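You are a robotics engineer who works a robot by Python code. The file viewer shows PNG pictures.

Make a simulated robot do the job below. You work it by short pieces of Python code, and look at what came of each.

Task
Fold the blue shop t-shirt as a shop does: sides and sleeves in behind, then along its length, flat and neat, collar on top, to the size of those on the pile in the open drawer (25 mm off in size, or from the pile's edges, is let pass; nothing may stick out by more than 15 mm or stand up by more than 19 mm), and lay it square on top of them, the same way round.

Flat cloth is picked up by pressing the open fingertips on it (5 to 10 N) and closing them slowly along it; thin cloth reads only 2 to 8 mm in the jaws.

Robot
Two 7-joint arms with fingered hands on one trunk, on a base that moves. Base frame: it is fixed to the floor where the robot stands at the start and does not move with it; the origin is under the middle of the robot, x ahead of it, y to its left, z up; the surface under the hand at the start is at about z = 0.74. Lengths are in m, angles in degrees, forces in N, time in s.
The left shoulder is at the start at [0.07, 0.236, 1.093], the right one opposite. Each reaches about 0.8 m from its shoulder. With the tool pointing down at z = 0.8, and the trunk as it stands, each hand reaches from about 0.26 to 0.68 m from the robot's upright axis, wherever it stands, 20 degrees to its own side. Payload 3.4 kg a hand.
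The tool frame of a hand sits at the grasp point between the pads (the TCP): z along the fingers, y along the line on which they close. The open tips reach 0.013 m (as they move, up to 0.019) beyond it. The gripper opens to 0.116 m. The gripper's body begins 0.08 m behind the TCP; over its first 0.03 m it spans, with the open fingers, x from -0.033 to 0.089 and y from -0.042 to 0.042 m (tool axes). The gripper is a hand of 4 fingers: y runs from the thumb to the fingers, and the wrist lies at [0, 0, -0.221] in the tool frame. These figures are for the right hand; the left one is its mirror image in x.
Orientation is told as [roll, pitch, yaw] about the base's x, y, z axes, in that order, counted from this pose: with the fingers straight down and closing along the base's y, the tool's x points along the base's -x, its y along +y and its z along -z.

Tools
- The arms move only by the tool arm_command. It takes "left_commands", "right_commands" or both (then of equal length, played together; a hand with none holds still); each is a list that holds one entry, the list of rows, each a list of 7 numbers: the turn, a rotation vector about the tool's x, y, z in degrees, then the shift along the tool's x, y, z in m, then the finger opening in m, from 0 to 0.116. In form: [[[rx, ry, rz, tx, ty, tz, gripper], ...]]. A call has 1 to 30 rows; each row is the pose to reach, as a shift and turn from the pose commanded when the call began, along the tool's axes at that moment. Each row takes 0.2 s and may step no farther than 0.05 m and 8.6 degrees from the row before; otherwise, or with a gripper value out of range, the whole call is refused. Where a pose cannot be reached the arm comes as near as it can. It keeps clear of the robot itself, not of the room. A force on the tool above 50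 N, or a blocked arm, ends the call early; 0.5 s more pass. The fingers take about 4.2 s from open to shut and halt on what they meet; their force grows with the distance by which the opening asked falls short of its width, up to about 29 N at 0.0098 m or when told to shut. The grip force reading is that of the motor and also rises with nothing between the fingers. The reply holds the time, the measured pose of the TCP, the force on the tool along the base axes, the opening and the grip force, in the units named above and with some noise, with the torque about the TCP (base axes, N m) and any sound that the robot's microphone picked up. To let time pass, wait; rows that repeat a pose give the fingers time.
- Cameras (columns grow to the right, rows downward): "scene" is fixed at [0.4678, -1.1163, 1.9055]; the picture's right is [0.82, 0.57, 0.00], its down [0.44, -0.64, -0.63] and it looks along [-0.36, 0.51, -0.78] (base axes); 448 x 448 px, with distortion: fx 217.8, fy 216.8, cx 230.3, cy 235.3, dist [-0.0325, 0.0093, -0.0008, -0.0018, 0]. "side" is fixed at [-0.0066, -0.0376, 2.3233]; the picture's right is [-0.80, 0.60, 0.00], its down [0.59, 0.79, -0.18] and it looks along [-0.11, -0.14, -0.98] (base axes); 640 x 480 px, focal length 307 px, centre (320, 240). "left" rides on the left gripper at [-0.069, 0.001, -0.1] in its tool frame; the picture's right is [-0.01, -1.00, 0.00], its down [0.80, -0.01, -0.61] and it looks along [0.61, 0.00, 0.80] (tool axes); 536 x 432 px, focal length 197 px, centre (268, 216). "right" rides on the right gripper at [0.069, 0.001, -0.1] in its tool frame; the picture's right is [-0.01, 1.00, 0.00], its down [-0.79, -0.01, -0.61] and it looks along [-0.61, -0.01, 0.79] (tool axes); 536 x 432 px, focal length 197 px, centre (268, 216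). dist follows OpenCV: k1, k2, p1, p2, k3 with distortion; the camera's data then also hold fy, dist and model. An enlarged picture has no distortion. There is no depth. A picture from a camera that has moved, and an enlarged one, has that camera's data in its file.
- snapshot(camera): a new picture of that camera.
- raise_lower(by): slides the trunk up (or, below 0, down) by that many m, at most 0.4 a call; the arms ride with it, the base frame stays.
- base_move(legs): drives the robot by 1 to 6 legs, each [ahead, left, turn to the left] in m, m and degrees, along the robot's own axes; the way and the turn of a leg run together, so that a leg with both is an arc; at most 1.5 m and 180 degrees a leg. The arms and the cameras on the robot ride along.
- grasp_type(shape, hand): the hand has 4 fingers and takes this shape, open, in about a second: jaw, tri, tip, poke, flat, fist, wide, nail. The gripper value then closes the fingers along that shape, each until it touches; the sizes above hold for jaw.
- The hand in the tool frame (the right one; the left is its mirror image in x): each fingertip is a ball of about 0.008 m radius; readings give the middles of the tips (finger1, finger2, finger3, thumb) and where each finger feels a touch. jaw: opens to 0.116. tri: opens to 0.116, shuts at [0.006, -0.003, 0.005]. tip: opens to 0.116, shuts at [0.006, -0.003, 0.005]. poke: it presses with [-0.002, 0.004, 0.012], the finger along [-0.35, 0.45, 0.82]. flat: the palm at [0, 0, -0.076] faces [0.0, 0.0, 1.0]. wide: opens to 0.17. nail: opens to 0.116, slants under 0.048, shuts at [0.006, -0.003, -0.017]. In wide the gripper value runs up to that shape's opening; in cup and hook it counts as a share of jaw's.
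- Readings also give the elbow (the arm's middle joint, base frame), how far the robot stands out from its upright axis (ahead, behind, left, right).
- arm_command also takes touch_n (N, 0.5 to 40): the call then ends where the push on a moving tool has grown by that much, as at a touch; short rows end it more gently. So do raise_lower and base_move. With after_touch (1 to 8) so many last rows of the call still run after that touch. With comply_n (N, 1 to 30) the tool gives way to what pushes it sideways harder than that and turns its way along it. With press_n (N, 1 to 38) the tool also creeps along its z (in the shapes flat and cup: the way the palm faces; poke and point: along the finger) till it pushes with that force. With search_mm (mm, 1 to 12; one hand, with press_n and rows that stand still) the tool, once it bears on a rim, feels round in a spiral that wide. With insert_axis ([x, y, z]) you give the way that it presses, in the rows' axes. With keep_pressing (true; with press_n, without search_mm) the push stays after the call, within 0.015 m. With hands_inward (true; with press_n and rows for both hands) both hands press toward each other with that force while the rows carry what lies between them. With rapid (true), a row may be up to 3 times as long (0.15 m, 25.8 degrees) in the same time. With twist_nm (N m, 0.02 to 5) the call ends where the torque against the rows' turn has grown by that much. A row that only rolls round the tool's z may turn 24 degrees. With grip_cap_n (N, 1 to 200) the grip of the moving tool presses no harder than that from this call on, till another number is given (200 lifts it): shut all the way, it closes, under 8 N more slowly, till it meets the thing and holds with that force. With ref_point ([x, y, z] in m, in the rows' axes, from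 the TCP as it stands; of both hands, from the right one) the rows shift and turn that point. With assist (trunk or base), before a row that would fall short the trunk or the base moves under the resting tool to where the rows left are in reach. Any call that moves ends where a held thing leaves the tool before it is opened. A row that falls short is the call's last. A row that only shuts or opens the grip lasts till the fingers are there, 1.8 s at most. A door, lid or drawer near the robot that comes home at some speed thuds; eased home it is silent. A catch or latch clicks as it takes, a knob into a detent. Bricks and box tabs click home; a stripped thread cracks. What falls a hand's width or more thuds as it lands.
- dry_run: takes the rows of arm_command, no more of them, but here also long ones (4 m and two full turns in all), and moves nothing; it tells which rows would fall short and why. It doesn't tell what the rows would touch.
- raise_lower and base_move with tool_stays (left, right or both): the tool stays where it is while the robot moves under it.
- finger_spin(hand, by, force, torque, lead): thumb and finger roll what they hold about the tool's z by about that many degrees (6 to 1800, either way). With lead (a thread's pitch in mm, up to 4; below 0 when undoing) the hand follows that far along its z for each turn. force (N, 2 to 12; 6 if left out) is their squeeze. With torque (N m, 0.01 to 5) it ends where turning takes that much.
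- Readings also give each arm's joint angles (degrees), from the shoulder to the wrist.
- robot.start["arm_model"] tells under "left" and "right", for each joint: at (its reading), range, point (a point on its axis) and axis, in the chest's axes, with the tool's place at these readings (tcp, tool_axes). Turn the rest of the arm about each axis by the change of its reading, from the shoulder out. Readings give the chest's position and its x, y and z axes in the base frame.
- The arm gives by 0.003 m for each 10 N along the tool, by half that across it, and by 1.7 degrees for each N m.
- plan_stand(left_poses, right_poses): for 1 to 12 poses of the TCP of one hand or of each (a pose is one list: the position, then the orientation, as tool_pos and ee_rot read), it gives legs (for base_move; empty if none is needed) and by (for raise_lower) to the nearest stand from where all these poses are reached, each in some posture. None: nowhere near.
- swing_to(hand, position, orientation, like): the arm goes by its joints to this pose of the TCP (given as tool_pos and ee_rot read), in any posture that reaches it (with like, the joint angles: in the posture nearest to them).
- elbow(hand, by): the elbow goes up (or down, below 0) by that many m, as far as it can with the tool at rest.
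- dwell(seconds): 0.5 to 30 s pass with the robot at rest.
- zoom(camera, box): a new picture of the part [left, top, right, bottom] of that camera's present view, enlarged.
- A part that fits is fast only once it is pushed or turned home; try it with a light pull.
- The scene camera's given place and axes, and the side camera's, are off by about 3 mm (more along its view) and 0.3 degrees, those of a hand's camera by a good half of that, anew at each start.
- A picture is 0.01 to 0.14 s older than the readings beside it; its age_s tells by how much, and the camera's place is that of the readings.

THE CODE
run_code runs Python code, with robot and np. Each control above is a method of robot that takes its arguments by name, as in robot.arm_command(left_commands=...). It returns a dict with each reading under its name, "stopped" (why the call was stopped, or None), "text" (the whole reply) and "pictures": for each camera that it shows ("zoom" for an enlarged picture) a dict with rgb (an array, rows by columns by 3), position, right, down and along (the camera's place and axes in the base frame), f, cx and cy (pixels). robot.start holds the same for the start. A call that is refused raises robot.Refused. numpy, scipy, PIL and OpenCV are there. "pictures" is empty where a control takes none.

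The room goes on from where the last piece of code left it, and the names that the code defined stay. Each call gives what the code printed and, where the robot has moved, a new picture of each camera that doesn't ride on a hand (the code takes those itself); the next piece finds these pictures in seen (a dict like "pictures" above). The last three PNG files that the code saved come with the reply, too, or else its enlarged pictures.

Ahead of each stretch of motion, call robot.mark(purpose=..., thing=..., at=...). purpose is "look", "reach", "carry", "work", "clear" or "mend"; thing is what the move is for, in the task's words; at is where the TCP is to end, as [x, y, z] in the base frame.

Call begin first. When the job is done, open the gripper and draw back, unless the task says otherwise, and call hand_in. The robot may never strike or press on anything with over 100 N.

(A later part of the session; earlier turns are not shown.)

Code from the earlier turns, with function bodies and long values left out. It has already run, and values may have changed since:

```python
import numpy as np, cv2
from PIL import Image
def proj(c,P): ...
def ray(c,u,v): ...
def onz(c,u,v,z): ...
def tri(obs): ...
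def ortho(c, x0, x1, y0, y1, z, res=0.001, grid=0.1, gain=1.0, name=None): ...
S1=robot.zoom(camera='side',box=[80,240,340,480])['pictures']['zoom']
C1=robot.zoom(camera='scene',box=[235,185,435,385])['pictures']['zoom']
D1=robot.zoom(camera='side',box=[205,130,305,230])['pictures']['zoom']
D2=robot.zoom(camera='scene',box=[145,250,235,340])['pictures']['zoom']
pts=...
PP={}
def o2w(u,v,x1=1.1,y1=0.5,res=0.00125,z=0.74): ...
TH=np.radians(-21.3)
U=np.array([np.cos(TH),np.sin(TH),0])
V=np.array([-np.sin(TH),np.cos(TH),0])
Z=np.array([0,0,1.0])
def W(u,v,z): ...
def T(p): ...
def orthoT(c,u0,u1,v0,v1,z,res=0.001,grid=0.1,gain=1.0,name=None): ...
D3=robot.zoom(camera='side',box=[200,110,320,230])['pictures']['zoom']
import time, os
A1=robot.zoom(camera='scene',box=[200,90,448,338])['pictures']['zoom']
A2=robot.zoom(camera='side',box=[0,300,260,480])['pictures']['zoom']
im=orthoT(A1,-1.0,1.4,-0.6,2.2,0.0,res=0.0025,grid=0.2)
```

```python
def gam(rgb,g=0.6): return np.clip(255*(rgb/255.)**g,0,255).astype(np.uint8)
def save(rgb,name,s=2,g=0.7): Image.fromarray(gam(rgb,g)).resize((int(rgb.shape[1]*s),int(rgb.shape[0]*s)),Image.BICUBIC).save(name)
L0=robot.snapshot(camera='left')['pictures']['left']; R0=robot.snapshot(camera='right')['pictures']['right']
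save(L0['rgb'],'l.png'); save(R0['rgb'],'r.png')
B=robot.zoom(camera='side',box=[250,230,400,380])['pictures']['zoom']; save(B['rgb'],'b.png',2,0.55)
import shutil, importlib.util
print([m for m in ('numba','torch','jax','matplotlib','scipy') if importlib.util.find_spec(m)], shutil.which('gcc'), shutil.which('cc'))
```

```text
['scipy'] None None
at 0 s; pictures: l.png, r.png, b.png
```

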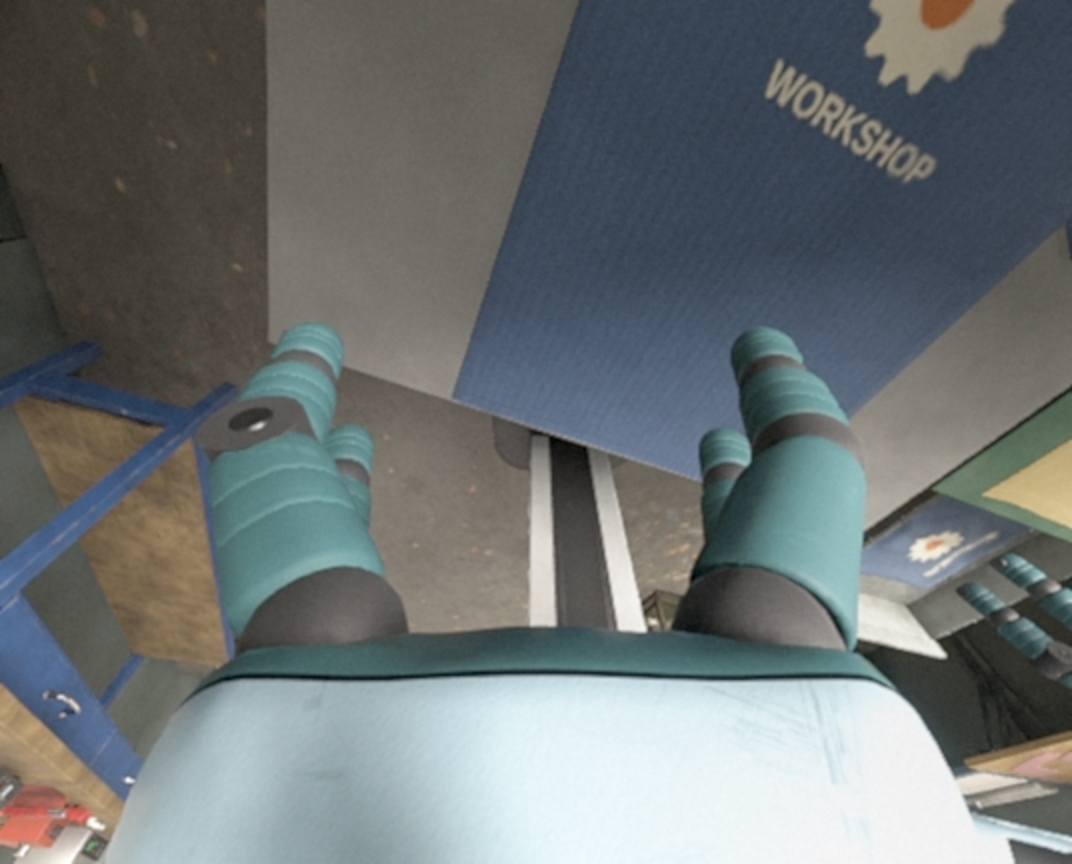

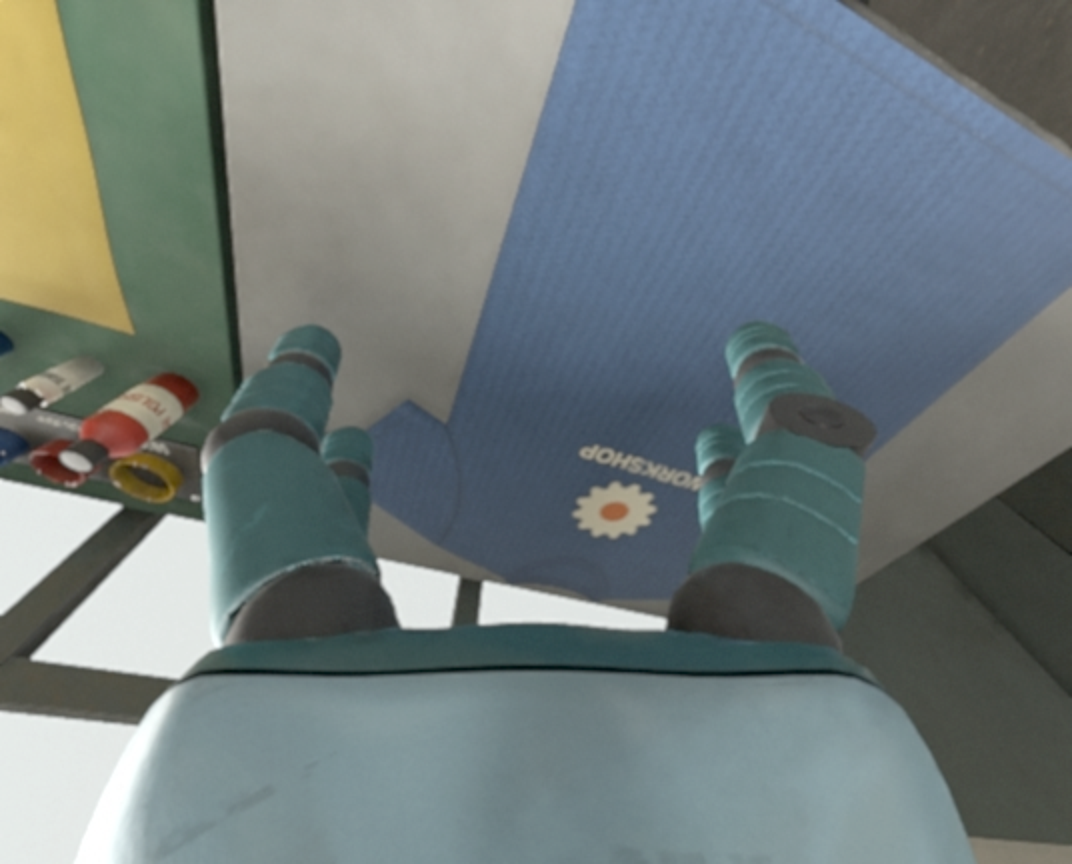

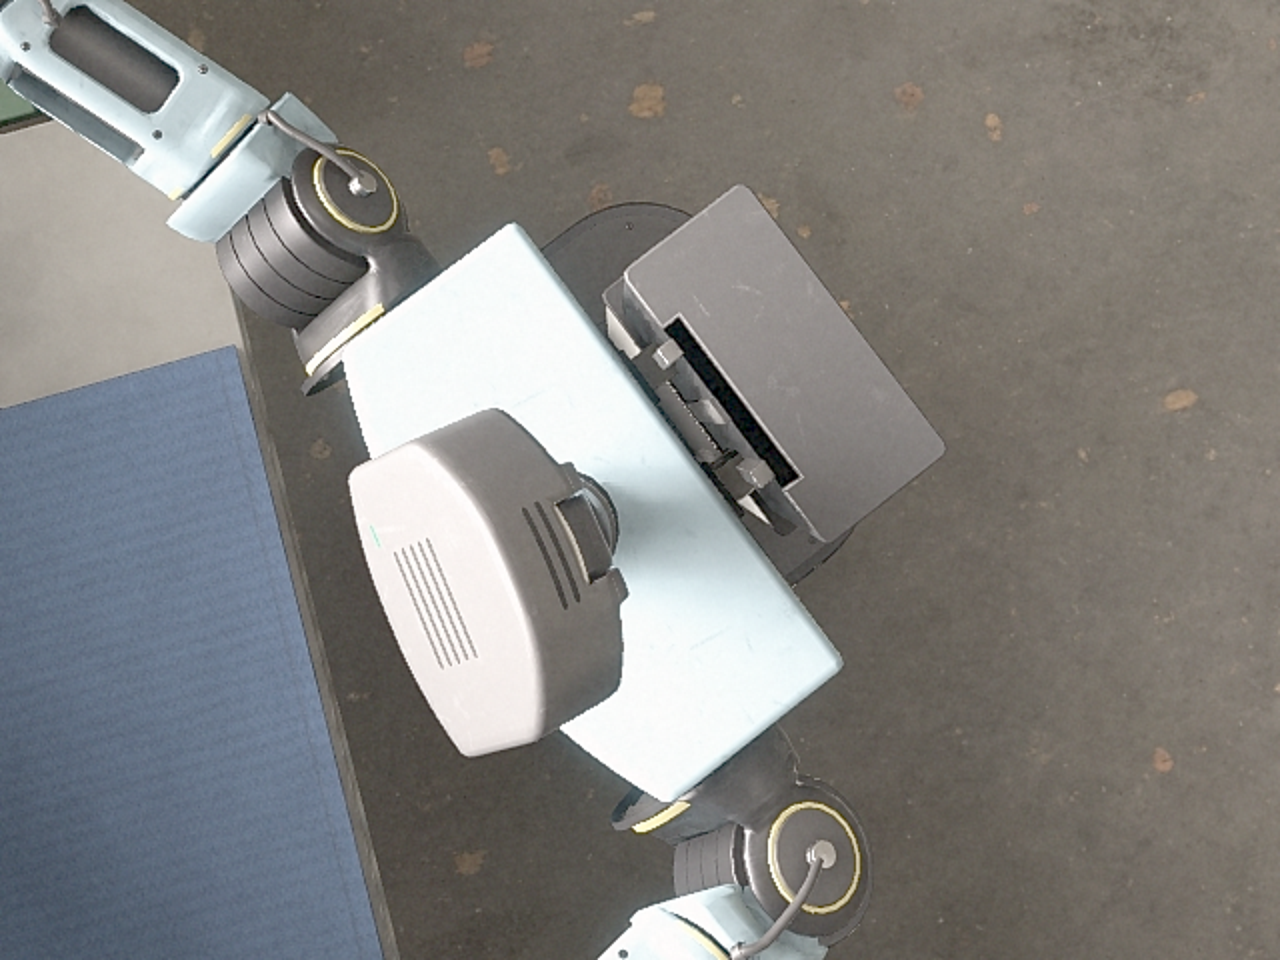

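```python
from scipy.spatial.transform import Rotation as Rot
from scipy.optimize import least_squares
AM=robot.start['arm_model']
R0d=np.diag([-1.,1,-1])
def rpy2R(r): return Rot.from_euler('xyz',r,degrees=True).as_matrix()@R0d
def R2rpy(R): return Rot.from_matrix(R@R0d.T).as_euler('xyz',degrees=True)
def rod(a,t):
    K=np.array([[0,-a[2],a[1]],[a[2],0,-a[0]],[-a[1],a[0],0]]); return np.eye(3)+np.sin(t)*K+(1-np.cos(t))*K@K
def fk(h,q):
    m=AM[h]; R=np.eye(3); t=np.zeros(3); pts=[]
    for i in range(7):
        a=np.array(m['axis'][i]); a=a/np.linalg.norm(a); p=np.array(m['point'][i])
        pts.append(R@p+t)
        Ri=rod(a,np.radians(q[i]-m['at'][i])); t=t+R@(p-Ri@p); R=R@Ri
    return R@np.array(m['tcp'])+t, R@np.array(m['tool_axes']).T, np.array(pts)
def ik(h,p,R,q0,w=0.002):
    rg=np.array(AM[h]['range'])
    def f(q):
        pp,RR,_=fk(h,q); return np.r_[(pp-p)*10,Rot.from_matrix(RR@R.T).as_rotvec(),w*np.radians(q-q0)]
    s=least_squares(f,np.clip(q0,rg[:,0]+1,rg[:,1]-1),bounds=(rg[:,0],rg[:,1]),x_scale=50)
    return s.x,np.linalg.norm(s.fun[:3])/10,np.degrees(np.linalg.norm(s.fun[3:6]))
for h in ('left','right'):
    p,R,pts=fk(h,AM[h]['at']); print(h,np.linalg.norm(pts[3]-pts[1]),np.linalg.norm(pts[5]-pts[3]),np.linalg.norm(p-pts[5]))
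def ony(c,u,v,y):
    o,d=ray(c,u,v); return o+d*(y-o[1])/d[1]
for nm,(u,v) in {'trunk bottom':(310,530),'trunk front low':(372,490),'trunk front top':(420,335)}.items():
    print(nm,[ony(A1,u/2.5,v/2.5,y) for y in (-0.1,0,0.1)])
for (u,v) in [(135,720),(165,680),(150,770),(210,808),(265,622),(335,667)]:
    print((u,v),[onz(A1,u/2.5,v/2.5,z)[:2] for z in (0.1,0.2,0.3)])
for (u,v) in [(543,247),(620,203),(690,212),(855,528),(790,587)]:
    print('side',(u,v),[onz(B,u/2,v/2,z)[:2] for z in (0.1,0.2,0.3)])
# window wall: mullion crossing seen in both fixed cameras
print([T(onz(A2,u/2,v/2,0.0)) for u,v in [(1060,855),(1082,955)]])
```

```text
left 0.27493499231636553 0.30483713684523417 0.22140526190675777
right 0.2749512138543855 0.3048887994006995 0.22140282292689945
trunk bottom [array([ 0.0878, -0.1   ,  0.8987]), array([0.0504, 0.    , 0.7996]), array([0.013 , 0.1   , 0.7006])]
trunk front low [array([ 0.1659, -0.1   ,  1.0178]), array([0.1362, 0.    , 0.9304]), array([0.1065, 0.1   , 0.8431])]
trunk front top [array([ 0.1758, -0.1   ,  1.2645]), array([0.1471, 0.    , 1.2014]), array([0.1183, 0.1   , 1.1383])]
(135, 720) [array([-0.2476, -0.0835]), array([-0.208 , -0.1407]), array([-0.1684, -0.1979])]
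(165, 680) [array([-0.2548,  0.0528]), array([-0.2148, -0.0119]), array([-0.1747, -0.0767])]
(150, 770) [array([-0.1433, -0.1756]), array([-0.1094, -0.2277]), array([-0.0756, -0.2798])]
(210, 808) [array([ 0.0171, -0.1812]), array([ 0.0421, -0.233 ]), array([ 0.067 , -0.2848])]
(265, 622) [array([-0.1495,  0.348 ]), array([-0.1153,  0.2669]), array([-0.0811,  0.1858])]
(335, 667) [array([0.061 , 0.3193]), array([0.0835, 0.2398]), array([0.1061, 0.1603])]
side (543, 247) [array([-0.0625, -0.2352]), array([-0.06  , -0.2263]), array([-0.0575, -0.2174])]
side (620, 203) [array([-0.1623, -0.223 ]), array([-0.1553, -0.2147]), array([-0.1483, -0.2064])]
side (690, 212) [array([-0.2198, -0.1673]), array([-0.2102, -0.1614]), array([-0.2006, -0.1556])]
side (855, 528) [array([-0.1543,  0.2203]), array([-0.1477,  0.2087]), array([-0.141 ,  0.1971])]
side (790, 587) [array([-0.0582,  0.2273]), array([-0.0559,  0.2154]), array([-0.0536,  0.2035])]
[array([0.9872, 0.8273, 0.    ]), array([0.9838, 0.9562, 0.    ])]
at 0 s; pictures: none, as the robot has not moved
```

```python
Wd=robot.zoom(camera='scene',box=[280,240,448,408])['pictures']['zoom']; save(Wd['rgb'],'w1.png',2,0.6)
Ws=robot.zoom(camera='side',box=[0,200,200,480])['pictures']['zoom']; save(Ws['rgb'],'w2.png',2,0.6)
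```

```text
at 0 s; pictures: w1.png, w2.png
```

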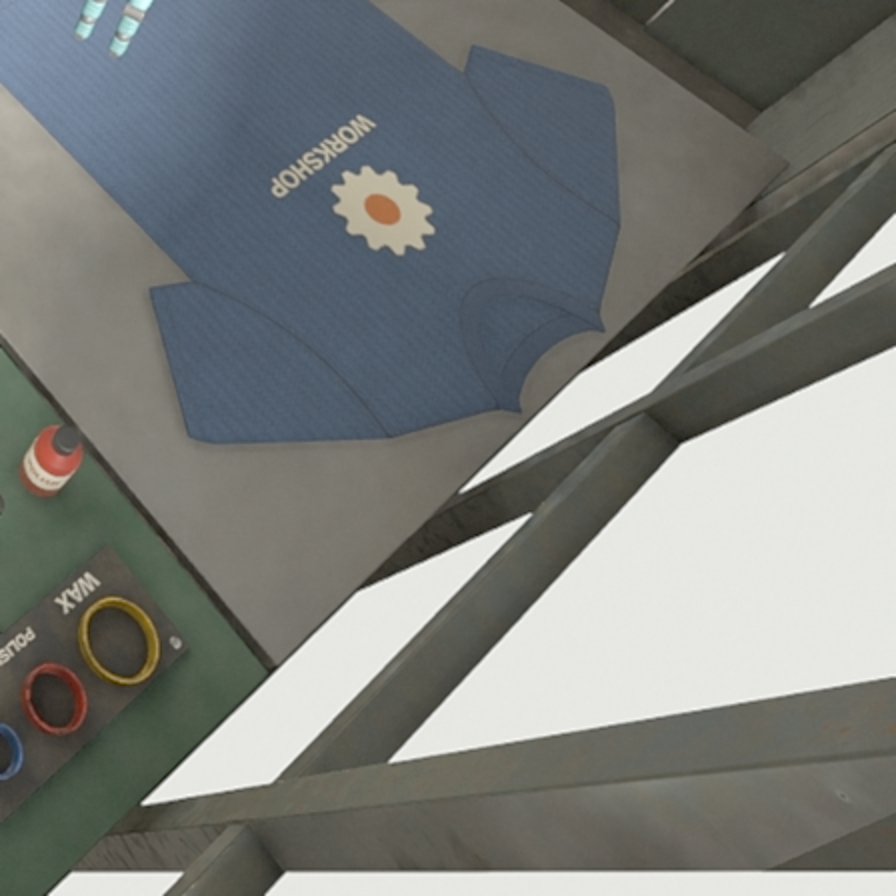

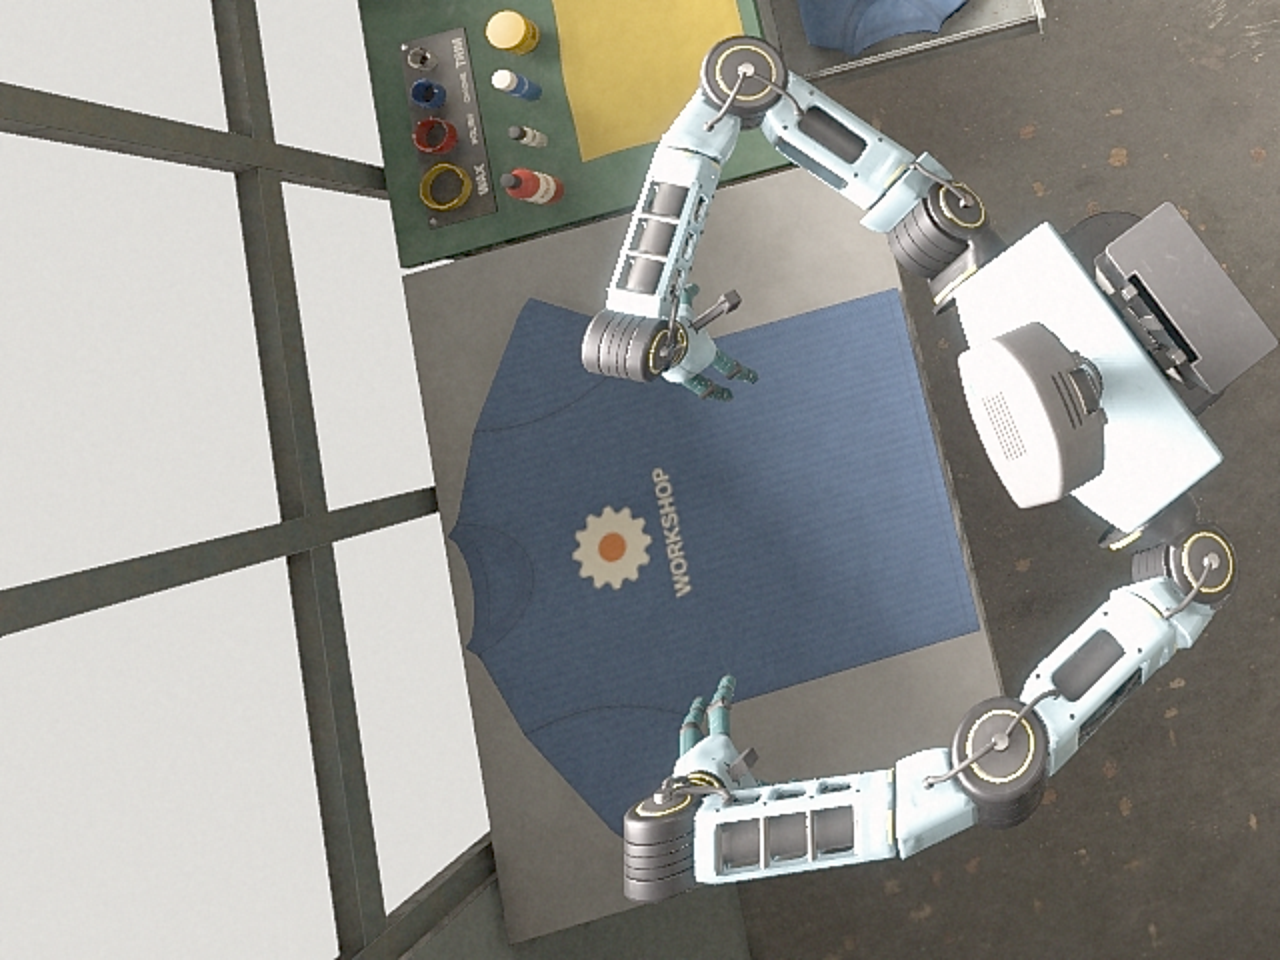

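```python
p,e=tri([(Wd,680/2,442/2),(Ws,280/2,522/2)]); print(T(p),e)
def onu(c,u,v,uu):
    o,d=ray(c,u,v); return T(o+d*(uu-o@U)/(d@U))
for uu in (0.99,1.0,1.02,1.04,1.06,1.08):
    print(uu,onu(Wd,645/2,410/2,uu),onu(Ws,305/2,519/2,uu),onu(Wd,680/2,442/2,uu),onu(Ws,280/2,522/2,uu))
Ws2=robot.zoom(camera='side',box=[45,335,105,380])['pictures']['zoom']; save(Ws2['rgb'],'w2.png',1,0.6)
Wd2=robot.zoom(camera='scene',box=[375,290,435,350])['pictures']['zoom']; save(Wd2['rgb'],'w1.png',1.5,0.6)
```

```text
[ 1.0456 -0.0794  0.9558] [0.0012145758670550671, 0.001214575867055282]
0.99 [ 0.99  -0.191  1.09 ] [ 0.99   -0.0732  0.9919] [ 0.99   -0.2926  1.2109] [ 0.99   -0.0766  1.0307]
1.0 [ 1.     -0.1453  1.0352] [ 1.     -0.0736  0.9783] [ 1.     -0.2538  1.1642] [ 1.     -0.077   1.0176]
1.02 [ 1.02   -0.0539  0.9255] [ 1.02   -0.0743  0.9512] [ 1.02   -0.1761  1.0708] [ 1.02   -0.0778  0.9913]
1.04 [1.04   0.0375 0.8158] [ 1.04   -0.075   0.9241] [ 1.04   -0.0984  0.9773] [ 1.04   -0.0786  0.965 ]
1.06 [1.06   0.1288 0.7061] [ 1.06   -0.0757  0.897 ] [ 1.06   -0.0207  0.8839] [ 1.06   -0.0794  0.9387]
1.08 [1.08   0.2202 0.5964] [ 1.08   -0.0765  0.8699] [1.08   0.057  0.7904] [ 1.08   -0.0802  0.9123]
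at 0 s; pictures: w2.png, w1.png
```

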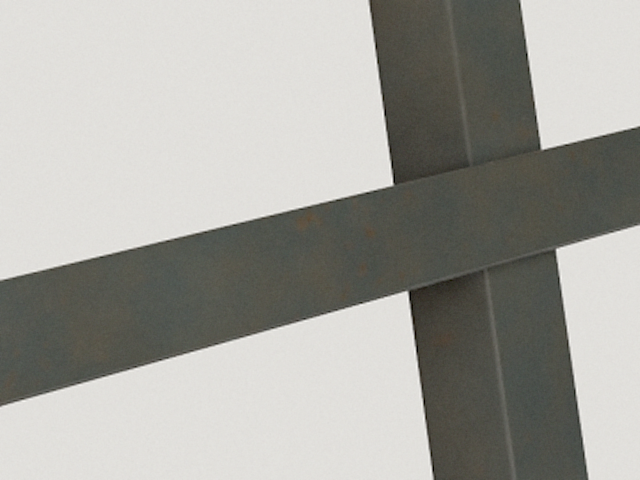

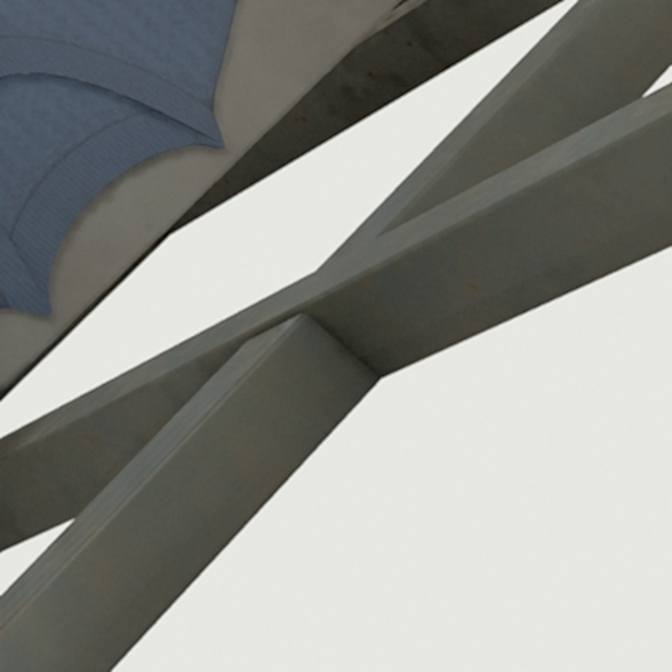

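```python
def Rtool(xdir,tilt=0.0):
    # tool x along xdir*U, fingers down, leaning so that the tips point toward -V by tilt degrees
    x=xdir*U; z=-Z*np.cos(np.radians(tilt))-V*np.sin(np.radians(tilt)); return np.stack([x,np.cross(z,x),z],1)
def chest(u0,v0,hd,zc):
    a=TH+np.radians(hd); return W(u0,v0,zc), Rot.from_euler('z',a).as_matrix()
def sols(h,p,R,ch,n=60,seed=0):
    rng=np.random.default_rng(seed); rg=np.array(AM[h]['range']); out=[]
    pc=ch[1].T@(p-ch[0]); Rc=ch[1].T@R
    for i in range(n):
        q0=rng.uniform(rg[:,0],rg[:,1]); q,e,er=ik(h,pc,Rc,q0)
        if e<0.001 and er<0.5:
            pts=fk(h,q)[2]@ch[1].T+ch[0]; mar=np.min(np.minimum(q-rg[:,0],rg[:,1]-q))
            out.append((q,T(pts[3]),mar))
    return out
ch=chest(0.56,0.72,-90,1.22)
for nm,p,R in [('L grasp cam inside',W(0.912,0.215,0.75),Rtool(1)),('R grasp',W(0.315,0.215,0.75),Rtool(-1))]:
    print(nm)
    for q,e,m in sorted(sols('left' if nm[0]=='L' else 'right',p,R,ch),key=lambda s:s[1][2]):
        if m>8: print(np.round(q),np.round(e,3),round(m))
```

```text
L grasp cam inside
[ 26.   7.  12.  65.   1. -92. -14.] [0.838 0.51  0.989] 23
[ 25.  15.   1.  65.  13. -91.  -7.] [0.868 0.516 0.992] 24
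[ 25.  18.  -3.  65.  18. -91.  -4.] [0.88  0.517 0.996] 24
[ 32.  -7.  35.  65. -23. -90. -28.] [0.781 0.489 1.   ] 16
[ 26.  24. -12.  65.  27. -89.   1.] [0.902 0.518 1.005] 26
[ 26.  25. -15.  65.  29. -88.   2.] [0.908 0.518 1.008] 27
[ 28.  30. -22.  65.  36. -86.   5.] [0.924 0.516 1.018] 29
[ 31.  36. -34.  65.  45. -82.  10.] [0.943 0.511 1.035] 33
[ 40.  42. -53.  65.  59. -75.  15.] [0.965 0.5   1.065] 40
[  50.   46.  -72.   65. -110.   68. -161.] [0.976 0.487 1.093] 11
[ 51.  46. -74.  65.  71. -68.  19.] [0.976 0.486 1.096] 47
[  64.   47.  -96.   65.  -97.   60. -159.] [0.979 0.469 1.127] 13
[  67.   47. -102.   65.   87.  -58.   21.] [0.977 0.463 1.135] 45
[  69.   47. -105.   65.   89.  -57.   21.] [0.977 0.461 1.139] 42
[  69.   47. -106.   65.  -91.   56. -159.] [0.977 0.461 1.14 ] 13
[  70.   46. -106.   65.  -91.   56. -159.] [0.977 0.46  1.141] 13
[  72.   46. -111.   65.   92.  -54.   21.] [0.975 0.456 1.147] 36
[  75.   45. -116.   65.  -85.   53. -159.] [0.973 0.452 1.153] 13
[  77.   44. -119.   66.  -82.   51. -159.] [0.971 0.449 1.158] 13
[ 83. -13. 132.  65.  76.  48. 131.] [0.755 0.386 1.169] 10
[  81.   42. -128.   65.  104.  -48.   20.] [0.964 0.44  1.17 ] 19
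[  83.   41. -131.   65.  107.  -47.   19.] [0.961 0.437 1.174] 16
R grasp
[  27.   20.  -26.   71.   28.  -89. -164.] [0.243 0.51  1.001] 8
[  29.   23.  -31.   71.   33.  -88. -161.] [0.232 0.506 1.007] 11
[  29.   23.  -32.   71.   34.  -88. -161.] [0.231 0.506 1.008] 11
[  30.   24.  -33.   71. -145.   87.   20.] [0.228 0.505 1.01 ] 19
[  30.   25.  -35.   71. -144.   86.   21.] [0.224 0.503 1.013] 20
[  31.   25.  -36.   71. -143.   86.   21.] [0.223 0.503 1.014] 21
[  33.   28.  -42.   71. -138.   84.   24.] [0.213 0.497 1.024] 26
[  40.   33.  -55.   71.   51.  -79. -152.] [0.195 0.485 1.046] 20
[  45.   36.  -65.   71.   58.  -75. -149.] [0.186 0.476 1.063] 23
[  62.   38.  -93.   71. -105.   64.   36.] [0.178 0.448 1.112] 51
[  63.   38.  -94.   71. -105.   64.   36.] [0.178 0.448 1.113] 51
[  66.   38.  -99.   71. -101.   62.   37.] [0.178 0.443 1.121] 48
[  70.   37. -107.   71.  -97.   58.   38.] [0.181 0.435 1.134] 40
[  78.   35. -120.   71.  -87.   52.   38.] [0.19  0.422 1.157] 27
[  82.   33. -127.   71.  -82.   49.   38.] [0.197 0.415 1.169] 20
[  82.   32. -128.   71.   98.  -48. -143.] [0.198 0.415 1.17 ] 19
[  83.   32. -130.   71.  -80.   47.   37.] [0.2   0.413 1.173] 17
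at 0 s; pictures: none, as the robot has not moved
```

```python
foot=T(onz(A1,418/2.5,497/2.5,0)); print('foot',foot)
for z in (0.8,0.85,0.9,0.95): print(z,T(onz(A1,502/2.5,228/2.5,z)),T(onz(A1,668/2.5,158/2.5,z)),T(onz(A1,490/2.5,245/2.5,z)))
ST=dict(robot.start)
def upd(r):
    global ST
    ST.update({k:v for k,v in r.items() if k!='pictures'}); return r
def basepose():
    x,y,h=ST['robot x, y, heading']; p=T([x,y,0]); return np.array([p[0],p[1],h-np.degrees(TH)])
def leg(a,b):
    th=np.radians(b[2]-a[2]); c,s=np.cos(np.radians(a[2])),np.sin(np.radians(a[2]))
    d=np.array([[c,s],[-s,c]])@(np.array(b[:2])-np.array(a[:2]))
    if abs(th)>1e-6:
        Vm=np.array([[np.sin(th),-(1-np.cos(th))],[1-np.cos(th),np.sin(th)]])/th; d=np.linalg.solve(Vm,d)
    return [float(d[0]),float(d[1]),float(np.degrees(th))]
def along(a,l,t):
    th=np.radians(l[2])*t; d=np.array(l[:2])*t
    if abs(th)>1e-6: d=np.array([[np.sin(th),-(1-np.cos(th))],[1-np.cos(th),np.sin(th)]])/th@d
    c,s=np.cos(np.radians(a[2])),np.sin(np.radians(a[2])); return np.r_[np.array(a[:2])+np.array([[c,-s],[s,c]])@d,a[2]+np.degrees(th)]
a=basepose(); l=leg(a,[0.08,0.88,-80]); print(a,l)
for t in np.linspace(0,1,11):
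    p=along(a,l,t); print(np.round(p,3),'to table corner',round(np.hypot(p[0]-0.278,min(0,0.535-p[1])),3),'to bench',round(np.hypot(p[0]+0.38,p[1]-0.98),3))
# left arm: joint way to the ready pose
qL0=np.array(ST['left_joint angles'])
Rl=rpy2R([0,0,-90]); q,e,er=ik('left',np.array([0.45,0.28,-0.33]),Rl,np.array([26,7,12,65,1,-92,-14.])); print(q,e,er)
p0=fk('left',qL0)[0]; p1=fk('left',q)[0]
for t in np.linspace(0,1,11): print(np.round(fk('left',qL0+(q-qL0)*t)[0],3),np.round(p0+(p1-p0)*t,3))
```

```text
foot [-0.4554  1.0189  0.    ]
0.8 [-0.4757  1.0536  0.8   ] [-0.4876  1.6836  0.8   ] [-0.4369  0.9715  0.8   ]
0.85 [-0.4162  0.9666  0.85  ] [-0.4275  1.5681  0.85  ] [-0.3791  0.8882  0.85  ]
0.9 [-0.3566  0.8796  0.9   ] [-0.3674  1.4526  0.9   ] [-0.3213  0.8049  0.9   ]
0.95 [-0.297   0.7926  0.95  ] [-0.3073  1.3371  0.95  ] [-0.2635  0.7216  0.95  ]
[ 0.0029 -0.002  21.4   ] [-0.4166909576540195, 0.9226476593837551, -101.4]
[ 0.003 -0.002 21.4  ] to table corner 0.275 to bench 1.054
[-0.063  0.075 11.26 ] to table corner 0.341 to bench 0.959
[-0.114  0.162  1.12 ] to table corner 0.392 to bench 0.86
[-0.149  0.257 -9.02 ] to table corner 0.427 to bench 0.759
[ -0.167   0.356 -19.16 ] to table corner 0.445 to bench 0.659
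[ -0.167   0.457 -29.3  ] to table corner 0.445 to bench 0.564
[ -0.15    0.557 -39.44 ] to table corner 0.428 to bench 0.482
[ -0.115   0.652 -49.58 ] to table corner 0.41 to bench 0.422
[ -0.064   0.739 -59.72 ] to table corner 0.398 to bench 0.398
[  0.002   0.816 -69.86 ] to table corner 0.394 to bench 0.416
[  0.08   0.88 -80.  ] to table corner 0.398 to bench 0.471
[  20.5323   29.6642  -14.0367  104.159    36.0925 -114.9995   21.0015] 5.622988028059365e-07 0.0005531700654381224
[ 0.572  0.1   -0.026] [ 0.572  0.1   -0.026]
[ 0.577 -0.021 -0.069] [ 0.56   0.118 -0.056]
[ 0.577 -0.114 -0.054] [ 0.547  0.136 -0.087]
[ 0.6   -0.151 -0.009] [ 0.535  0.154 -0.117]
[ 0.648 -0.129  0.023] [ 0.523  0.172 -0.148]
[ 0.701 -0.061  0.011] [ 0.511  0.19  -0.178]
[ 0.732  0.026 -0.049] [ 0.499  0.208 -0.208]
[ 0.719  0.112 -0.14 ] [ 0.487  0.226 -0.239]
[ 0.66   0.182 -0.232] [ 0.474  0.244 -0.269]
[ 0.565  0.236 -0.3  ] [ 0.462  0.262 -0.3  ]
[ 0.45  0.28 -0.33] [ 0.45  0.28 -0.33]
at 0 s; pictures: none, as the robot has not moved
```

```python
def track(h,poses,ch,q0):
    q=np.array(q0,float); out=[]
    for p,R in poses:
        q,e,er=ik(h,ch[1].T@(p-ch[0]),ch[1].T@R,q)
        pts=fk(h,q)[2]@ch[1].T+ch[0]; out.append((q.copy(),e,er,T(pts[3]),T(pts[5])))
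    return out
def path(u,xd,keys,n=6):
    P=[]
    for a,b in zip(keys[:-1],keys[1:]):
        for t in np.linspace(0,1,n,endpoint=False):
            k=np.array(a)*(1-t)+np.array(b)*t; P.append((W(u,k[0],k[1]),Rtool(xd,k[2])))
    k=keys[-1]; P.append((W(u,k[0],k[1]),Rtool(xd,k[2]))); return P
keys=[(0.30,0.95,0),(0.215,0.75,0),(0.215,1.0,10),(0.49,0.76,30),(0.49,0.85,20),(0.215,0.80,0),(0.215,0.75,0),(0.44,1.0,0),(0.215,0.76,0)]
for st in [(0.43,0.78,-97,1.093),(0.43,0.78,-97,1.13)]:
    ch=chest(*st); print(st)
    for h,u,xd,q0 in (('left',0.912,1,[100,40,-110,65,100,-70,10]),('right',0.315,-1,[110,35,-115,70,-85,80,38])):
        o=track(h,path(u,xd,keys),ch,q0)
        for k,s in zip(keys,o[::6]): print(h,k,np.round(s[0]),round(s[1],4),round(s[2],1),np.round(s[3],2))
        print('max elbow u',max(s[3][0] for s in o))
Rl=rpy2R([0,0,-83])
for pos in ([0.50,0.36,-0.13],[0.55,0.25,-0.10],[0.52,0.3,-0.13]):
  for q0 in ([100,40,-110,65,100,-70,10],[120,15,-130,55,120,-70,10]):
    q,e,er=ik('left',np.array(pos),Rl,np.array(q0,float)); p1=fk('left',q)[0]; ps=np.array([fk('left',qL0+(q-qL0)*t)[0] for t in np.linspace(0,1,21)])
    d=(p1-p0)/np.linalg.norm(p1-p0); s=np.clip((ps-p0)@d,0,np.linalg.norm(p1-p0)); print(pos,np.round(q),round(e,4),'dev',np.linalg.norm(ps-p0-s[:,None]*d,axis=1).max().round(3),ps.min(0),ps.max(0))
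```

```text
(0.43, 0.78, -97, 1.093)
left (0.3, 0.95, 0) [ 114.   84. -102.   84.   91. -102.    7.] 0.0 0.0 [0.92 0.6  1.11]
left (0.215, 0.75, 0) [  84.   60. -109.   50.  104.  -70.   -5.] 0.0 0.0 [0.86 0.5  1.07]
left (0.215, 1.0, 10) [ 115.   71. -101.   66.   92.  -95.    1.] 0.0 0.0 [0.89 0.55 1.14]
left (0.49, 0.76, 30) [  93.  147. -120.  129.   74.  -40.  -10.] 0.0 0.0 [0.85 0.88 1.07]
left (0.49, 0.85, 20) [ 88. 144. -97. 133.  87. -63.  -4.] 0.0 0.0 [0.87 0.86 1.1 ]
left (0.215, 0.8, 0) [ 84.  64. -96.  55.  95. -79.  -2.] 0.0 0.0 [0.87 0.51 1.08]
left (0.215, 0.75, 0) [ 78.  60. -97.  50.  97. -73.  -5.] 0.0 0.0 [0.86 0.5  1.06]
left (0.44, 1.0, 0) [  99.  109.  -73.  111.   97. -115.   10.] 0.0 0.0 [0.93 0.71 1.09]
left (0.215, 0.76, 0) [ 77.  61. -92.  51.  94. -75.  -4.] 0.0 0.0 [0.86 0.51 1.06]
max elbow u 0.932223156768976
right (0.3, 0.95, 0) [ 112.   21. -105.   84.  -69.   85.   53.] 0.0 0.0 [0.09 0.5  1.19]
right (0.215, 0.75, 0) [  86.    2. -112.   45.  -76.   71.   35.] 0.0 0.0 [0.17 0.47 1.06]
right (0.215, 1.0, 10) [ 113.   12. -104.   64.  -73.   85.   43.] 0.0 0.0 [0.13 0.49 1.19]
right (0.49, 0.76, 30) [  94.   24. -130.  144. -147.   81.  126.] 0.0 0.0 [0.07 0.5  1.09]
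right (0.49, 0.85, 20) [  98.   35. -104.  144. -111.   85.  105.] 0.0028 3.3 [0.03 0.52 1.12]
right (0.215, 0.8, 0) [ 86.   6. -98.  50. -88.  81.  37.] 0.0 0.0 [0.16 0.47 1.07]
right (0.215, 0.75, 0) [  80.    3. -100.   45.  -90.   76.   35.] 0.0 0.0 [0.17 0.47 1.04]
right (0.44, 1.0, 0) [108.  35. -84. 117. -69.  97.  77.] 0.0 0.0 [0.03 0.53 1.17]
right (0.215, 0.76, 0) [  82.    4. -100.   46.  -89.   77.   36.] 0.0 0.0 [0.17 0.47 1.05]
max elbow u 0.17377212626673014
(0.43, 0.78, -97, 1.13)
left (0.3, 0.95, 0) [ 110.   85. -104.   85.   91.  -96.    7.] 0.0 0.0 [0.92 0.6  1.14]
left (0.215, 0.75, 0) [  79.   56. -109.   43.  107.  -66.   -8.] 0.0 0.0 [0.85 0.49 1.09]
left (0.215, 1.0, 10) [ 111.   73. -101.   69.   92.  -90.    2.] 0.0 0.0 [0.9  0.55 1.16]
left (0.49, 0.76, 30) [  98.  146. -128.  124.   69.  -38.  -10.] 0.0 0.0 [0.85 0.87 1.08]
left (0.49, 0.85, 20) [  92.  143. -106.  132.   80.  -60.   -4.] 0.0 0.0 [0.87 0.86 1.11]
left (0.215, 0.8, 0) [  86.   61. -108.   51.  102.  -72.   -4.] 0.0 0.0 [0.86 0.5  1.11]
left (0.215, 0.75, 0) [  78.   56. -107.   43.  106.  -67.   -8.] 0.0 0.0 [0.85 0.49 1.08]
left (0.44, 1.0, 0) [ 103.  112.  -83.  114.   93. -110.    9.] 0.0 0.0 [0.93 0.73 1.12]
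left (0.215, 0.76, 0) [  76.   58. -100.   45.  100.  -69.   -6.] 0.0 0.0 [0.85 0.5  1.08]
max elbow u 0.9320194917239447
right (0.3, 0.95, 0) [ 108.   21. -107.   86.  -72.   82.   54.] 0.0 0.0 [0.09 0.5  1.21]
right (0.215, 0.75, 0) [  80.   -2. -113.   37.  -77.   69.   32.] 0.0 0.0 [0.19 0.47 1.08]
right (0.215, 1.0, 10) [ 110.   13. -105.   67.  -75.   81.   45.] 0.0 0.0 [0.12 0.49 1.22]
right (0.49, 0.76, 30) [  87.   24. -133.  138. -154.   81.  126.] 0.0 0.0 [0.07 0.5  1.1 ]
right (0.49, 0.85, 20) [  92.   35. -110.  144. -122.   84.  106.] 0.0013 1.4 [0.03 0.52 1.13]
right (0.215, 0.8, 0) [ 81.   4. -98.  46. -90.  78.  36.] 0.0 0.0 [0.16 0.47 1.09]
right (0.215, 0.75, 0) [  76.   -0. -100.   37.  -91.   73.   32.] 0.0 0.0 [0.19 0.48 1.06]
right (0.44, 1.0, 0) [104.  36. -86. 120. -74.  94.  78.] 0.0 0.0 [0.03 0.53 1.19]
right (0.215, 0.76, 0) [  77.    1. -100.   40.  -91.   74.   33.] 0.0 0.0 [0.18 0.48 1.07]
max elbow u 0.18960180369020863
[0.5, 0.36, -0.13] [ 116.   60. -110.   87.  103.  -94.   32.] 0.0 dev 0.284 [ 0.5    -0.0043 -0.13  ] [0.7725 0.3688 0.1597]
[0.5, 0.36, -0.13] [ 140.   50. -146.   87.  121.  -80.   26.] 0.0 dev 0.282 [ 0.5     0.0028 -0.13  ] [0.7629 0.3796 0.1628]
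[0.55, 0.25, -0.1] [ 116.   38. -109.   73.  110.  -94.   39.] 0.0 dev 0.277 [ 0.55   -0.0427 -0.1   ] [0.7851 0.2543 0.174 ]
[0.55, 0.25, -0.1] [ 131.   30. -136.   73.  130.  -82.   32.] 0.0 dev 0.269 [ 0.55   -0.0436 -0.1   ] [0.7796 0.2603 0.1678]
[0.52, 0.3, -0.13] [ 115.   51. -110.   84.  106.  -92.   38.] 0.0 dev 0.259 [ 0.52   -0.0241 -0.13  ] [0.7733 0.3029 0.1524]
[0.52, 0.3, -0.13] [ 135.   41. -142.   84.  125.  -78.   31.] 0.0 dev 0.251 [ 0.52   -0.0217 -0.13  ] [0.7658 0.3102 0.1496]
at 0 s; pictures: none, as the robot has not moved
```

```python
def show(r=None):
    s=ST
    print('t',s['time'],'stopped',s['stopped'],'base',np.round(basepose(),3),'chest z',s['chest position'][2],'out',s['stands out'])
    for h in ('left','right'):
        print(h,'T',np.round(T(s[h+'_tool_pos']),4),'rot',s[h+'_ee_rot'],'F',np.round(T(s[h+'_force']),1),'w',s[h+'_grip_width'],'gf',s[h+'_grasp_force'],'elb',np.round(T(s[h+'_elbow']),3),'q',np.round(s[h+'_joint angles']))
robot.mark(purpose='reach',thing='blue shop t-shirt',at=[0.52,0.30,0.96])
try:
    r=upd(robot.swing_to(hand='left',position=[0.52,0.30,0.96],orientation=[0,0,-83],like=[125,45,-128,84,116,-84,34])); print(r['text']); show()
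except robot.Refused as e: print('refused',e)
```

```text
time: 4.2
left_tool_pos: [0.5212, 0.2998, 0.9597]
left_ee_rot: [-0.1, 0.2, -83.0]
left_force: [-0.4, 0.0, 0.0]
left_moment: [-0.02, -0.06, -0.01]
left_grip_width: 0.1158
left_grasp_force: 0.1
left_shape: jaw
left_fingertips: [[-0.0181, 0.0659, 0.0055], [0.0191, 0.066, 0.0046], [0.0187, -0.0658, 0.0048], [-0.0192, -0.0661, 0.0047]]
left_joint angles: [124.2, 49.1, -122.8, 85.9, 111.8, -86.3, 36.8]
left_elbow: [0.242, 0.427, 1.191]
right_tool_pos: [0.3873, -0.3073, 1.0055]
right_ee_rot: [0.0, 0.1, 0.0]
right_force: [-0.3, -0.5, 0.2]
right_moment: [0.06, -0.06, 0.0]
right_grip_width: 0.1158
right_grasp_force: 0.0
right_shape: jaw
right_fingertips: [[0.0183, 0.0665, 0.0048], [-0.0188, 0.0659, 0.0049], [-0.0189, -0.0662, 0.0053], [0.0186, -0.0659, 0.0047]]
right_joint angles: [142.2, 72.2, -122.3, 117.4, -68.8, 99.3, 132.6]
right_elbow: [0.147, -0.489, 1.168]
trunk travel left (down, up): [-0.6, 0.34]
robot x, y, heading: [0.002, -0.0029, 0.1]
stands out: [0.6, 0.26, 0.5, 0.56]
chest position: [0.0027, -0.0002, 1.0933]
chest axes: [[1.0, 0.0, -0.0025], [0.0, 1.0, 0.0002], [0.0025, -0.0002, 1.0]]
t 4.2 stopped None base [ 0.003 -0.002 21.4  ] chest z 1.0933 out [0.6, 0.26, 0.5, 0.56]
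left T [0.3767 0.4686 0.9597] rot [-0.1, 0.2, -83.0] F [-0.4 -0.1  0. ] w 0.1158 gf 0.1 elb [0.07  0.486 1.191] q [ 124.   49. -123.   86.  112.  -86.   37.]
right T [ 0.4725 -0.1456  1.0055] rot [0.0, 0.1, 0.0] F [-0.1 -0.6  0.2] w 0.1158 gf 0.0 elb [ 0.315 -0.402  1.168] q [ 142.   72. -122.  117.  -69.   99.  133.]
at 4 s; pictures: scene, side
```

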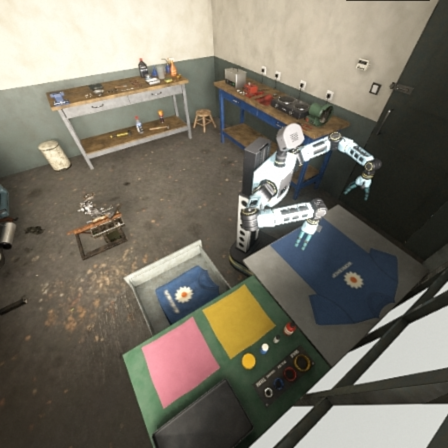

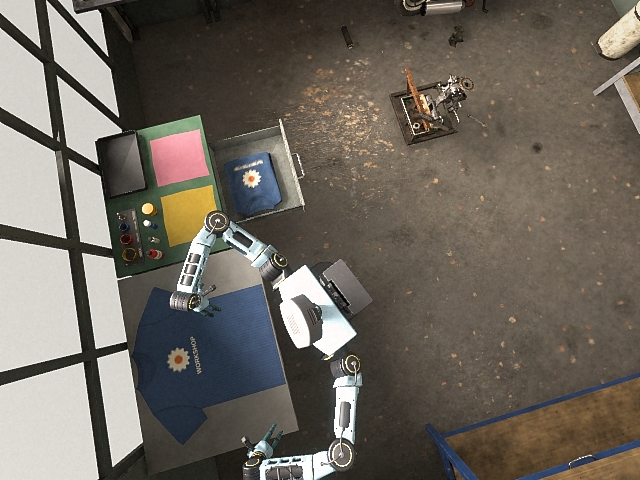

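```python
robot.mark(purpose='reach',thing='blue shop t-shirt',at=[float(x) for x in W(0.47,0.42,0.96)])
r=upd(robot.base_move(legs=[leg(basepose(),[0.08,0.88,-80])])); show()
L1=robot.snapshot(camera='left')['pictures']['left']; R1=robot.snapshot(camera='right')['pictures']['right']
save(L1['rgb'],'l.png'); save(R1['rgb'],'r.png',2,0.55)
```

```text
t 9.5 stopped None base [  0.073   0.873 -79.9  ] chest z 1.0933 out [0.6, 0.26, 0.5, 0.56]
left T [0.459  0.4145 0.96  ] rot [-0.1, 0.2, 175.8] F [-0.   0.1 -0.2] w 0.1158 gf 0.0 elb [0.536 0.712 1.191] q [ 124.   49. -123.   86.  112.  -86.   37.]
right T [-0.162   0.4385  1.0051] rot [0.0, 0.1, -101.2] F [-0.1 -0.   0.6] w 0.1158 gf 0.1 elb [-0.383  0.643  1.169] q [ 142.   72. -122.  117.  -69.   99.  133.]
at 10 s; pictures: scene, side, l.png, r.png
```

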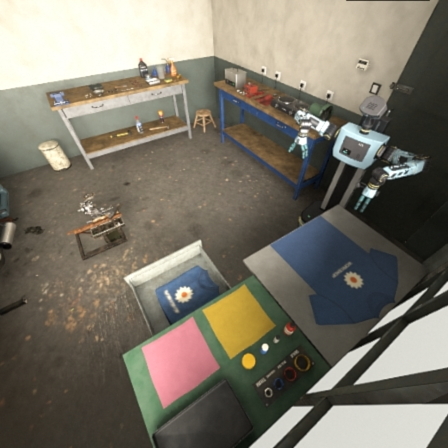

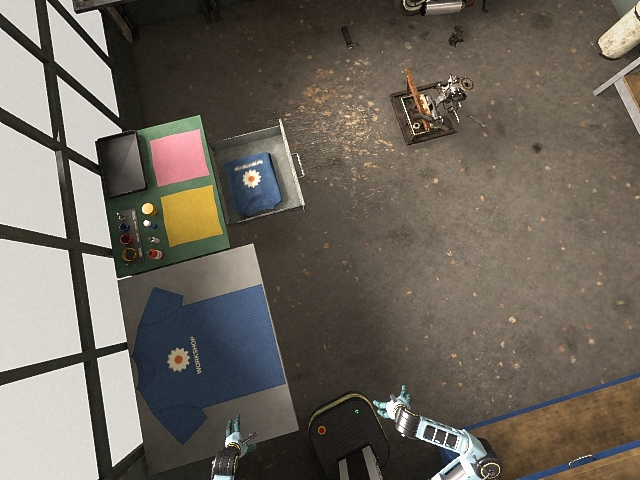

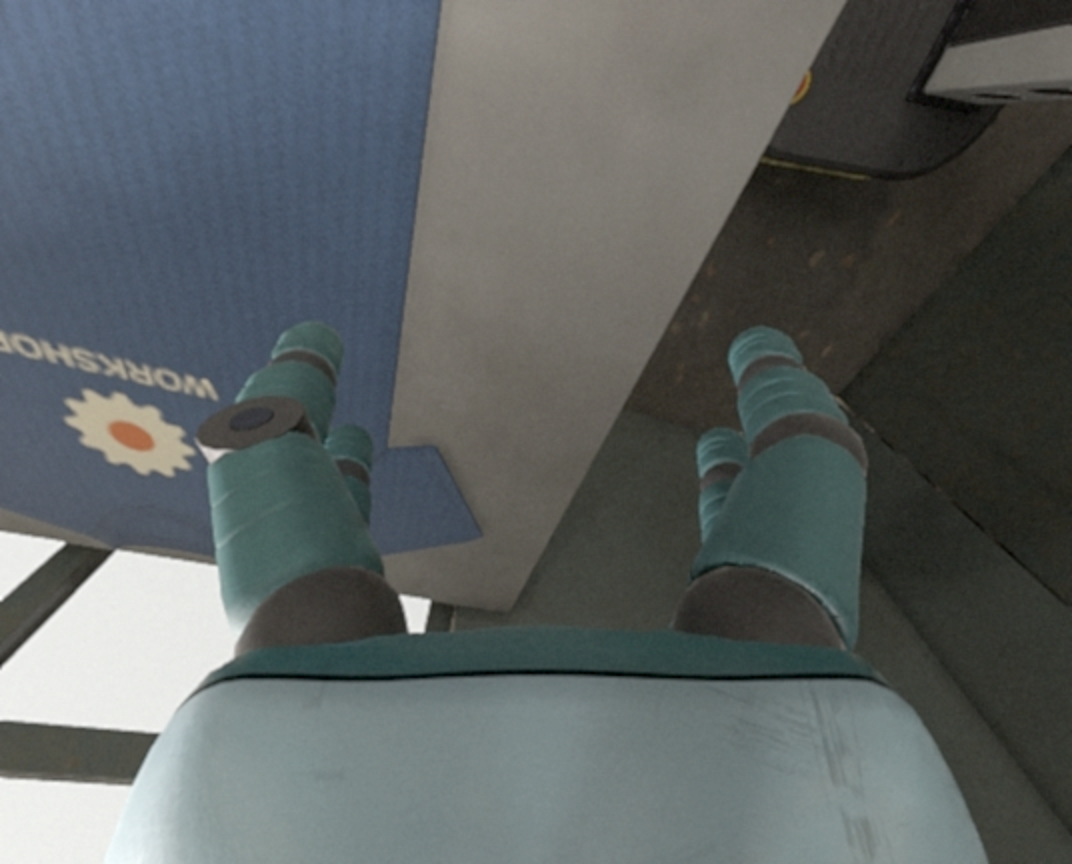

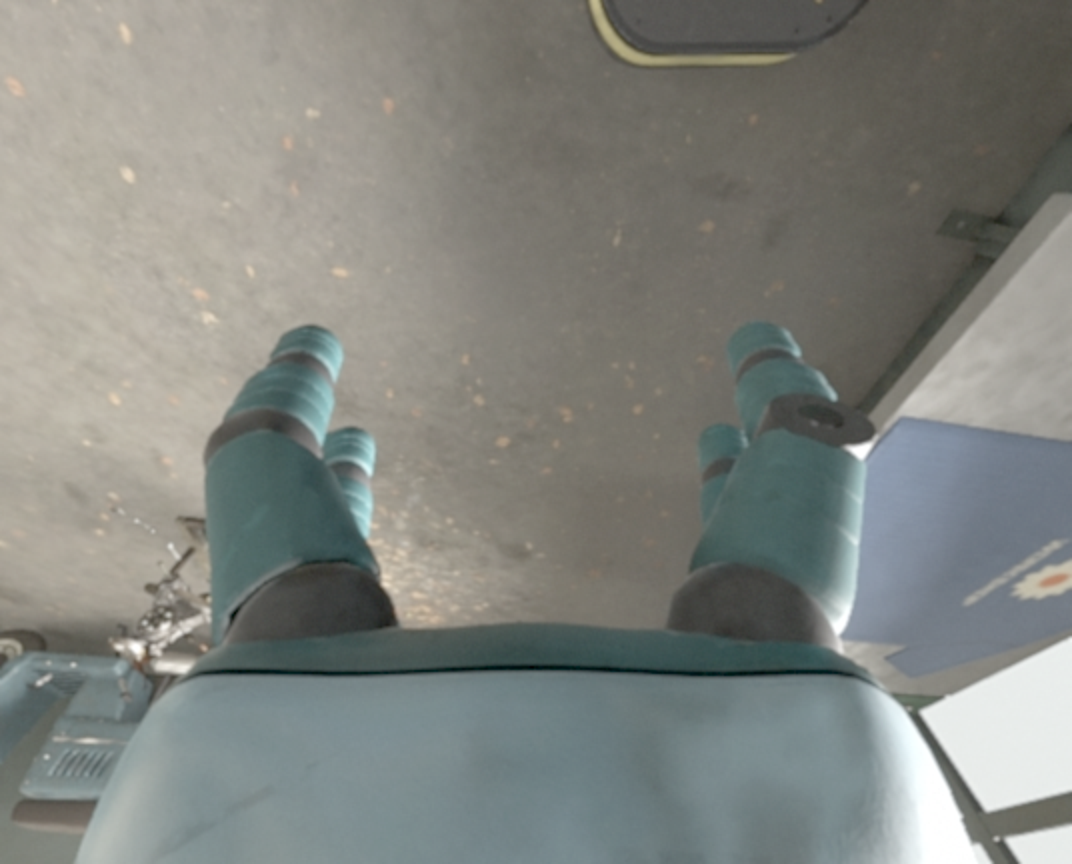

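```python
Rz=robot.zoom(camera='right',box=[416,40,536,220])['pictures']['zoom']; save(Rz['rgb'],'r.png',2,0.7)
for u,v in [(938,232),(952,207),(985,255),(870,410),(1000,215),(1068,130)]: print((u,v),T(onz(R1,u/2,v/2,0.0)))
print('base front',[T(onz(R1,700/2,55/2,z)) for z in (0.15,0.2,0.25)])
Bs=robot.zoom(camera='side',box=[280,370,420,480])['pictures']['zoom']
orthoT(Bs,-0.3,0.5,0.45,1.2,0.2,gain=2,name='b.png')
S2=robot.zoom(camera='side',box=[80,240,340,480])['pictures']['zoom']
orthoT(S2,0.2,1.05,-0.5,0.6,0.735,gain=1.5,name='o1.png');
```

```text
(938, 232) [0.8722 0.4762 0.    ]
(952, 207) [0.8629 0.5312 0.    ]
(985, 255) [1.0371 0.4483 0.    ]
(870, 410) [ 1.0701 -0.0454  0.    ]
(1000, 215) [0.9948 0.5357 0.    ]
(1068, 130) [0.9981 0.7066 0.    ]
base front [array([0.0956, 0.6604, 0.15  ]), array([0.0816, 0.6524, 0.2   ]), array([0.0675, 0.6443, 0.25  ])]
at 10 s; pictures: r.png, b.png, o1.png
```

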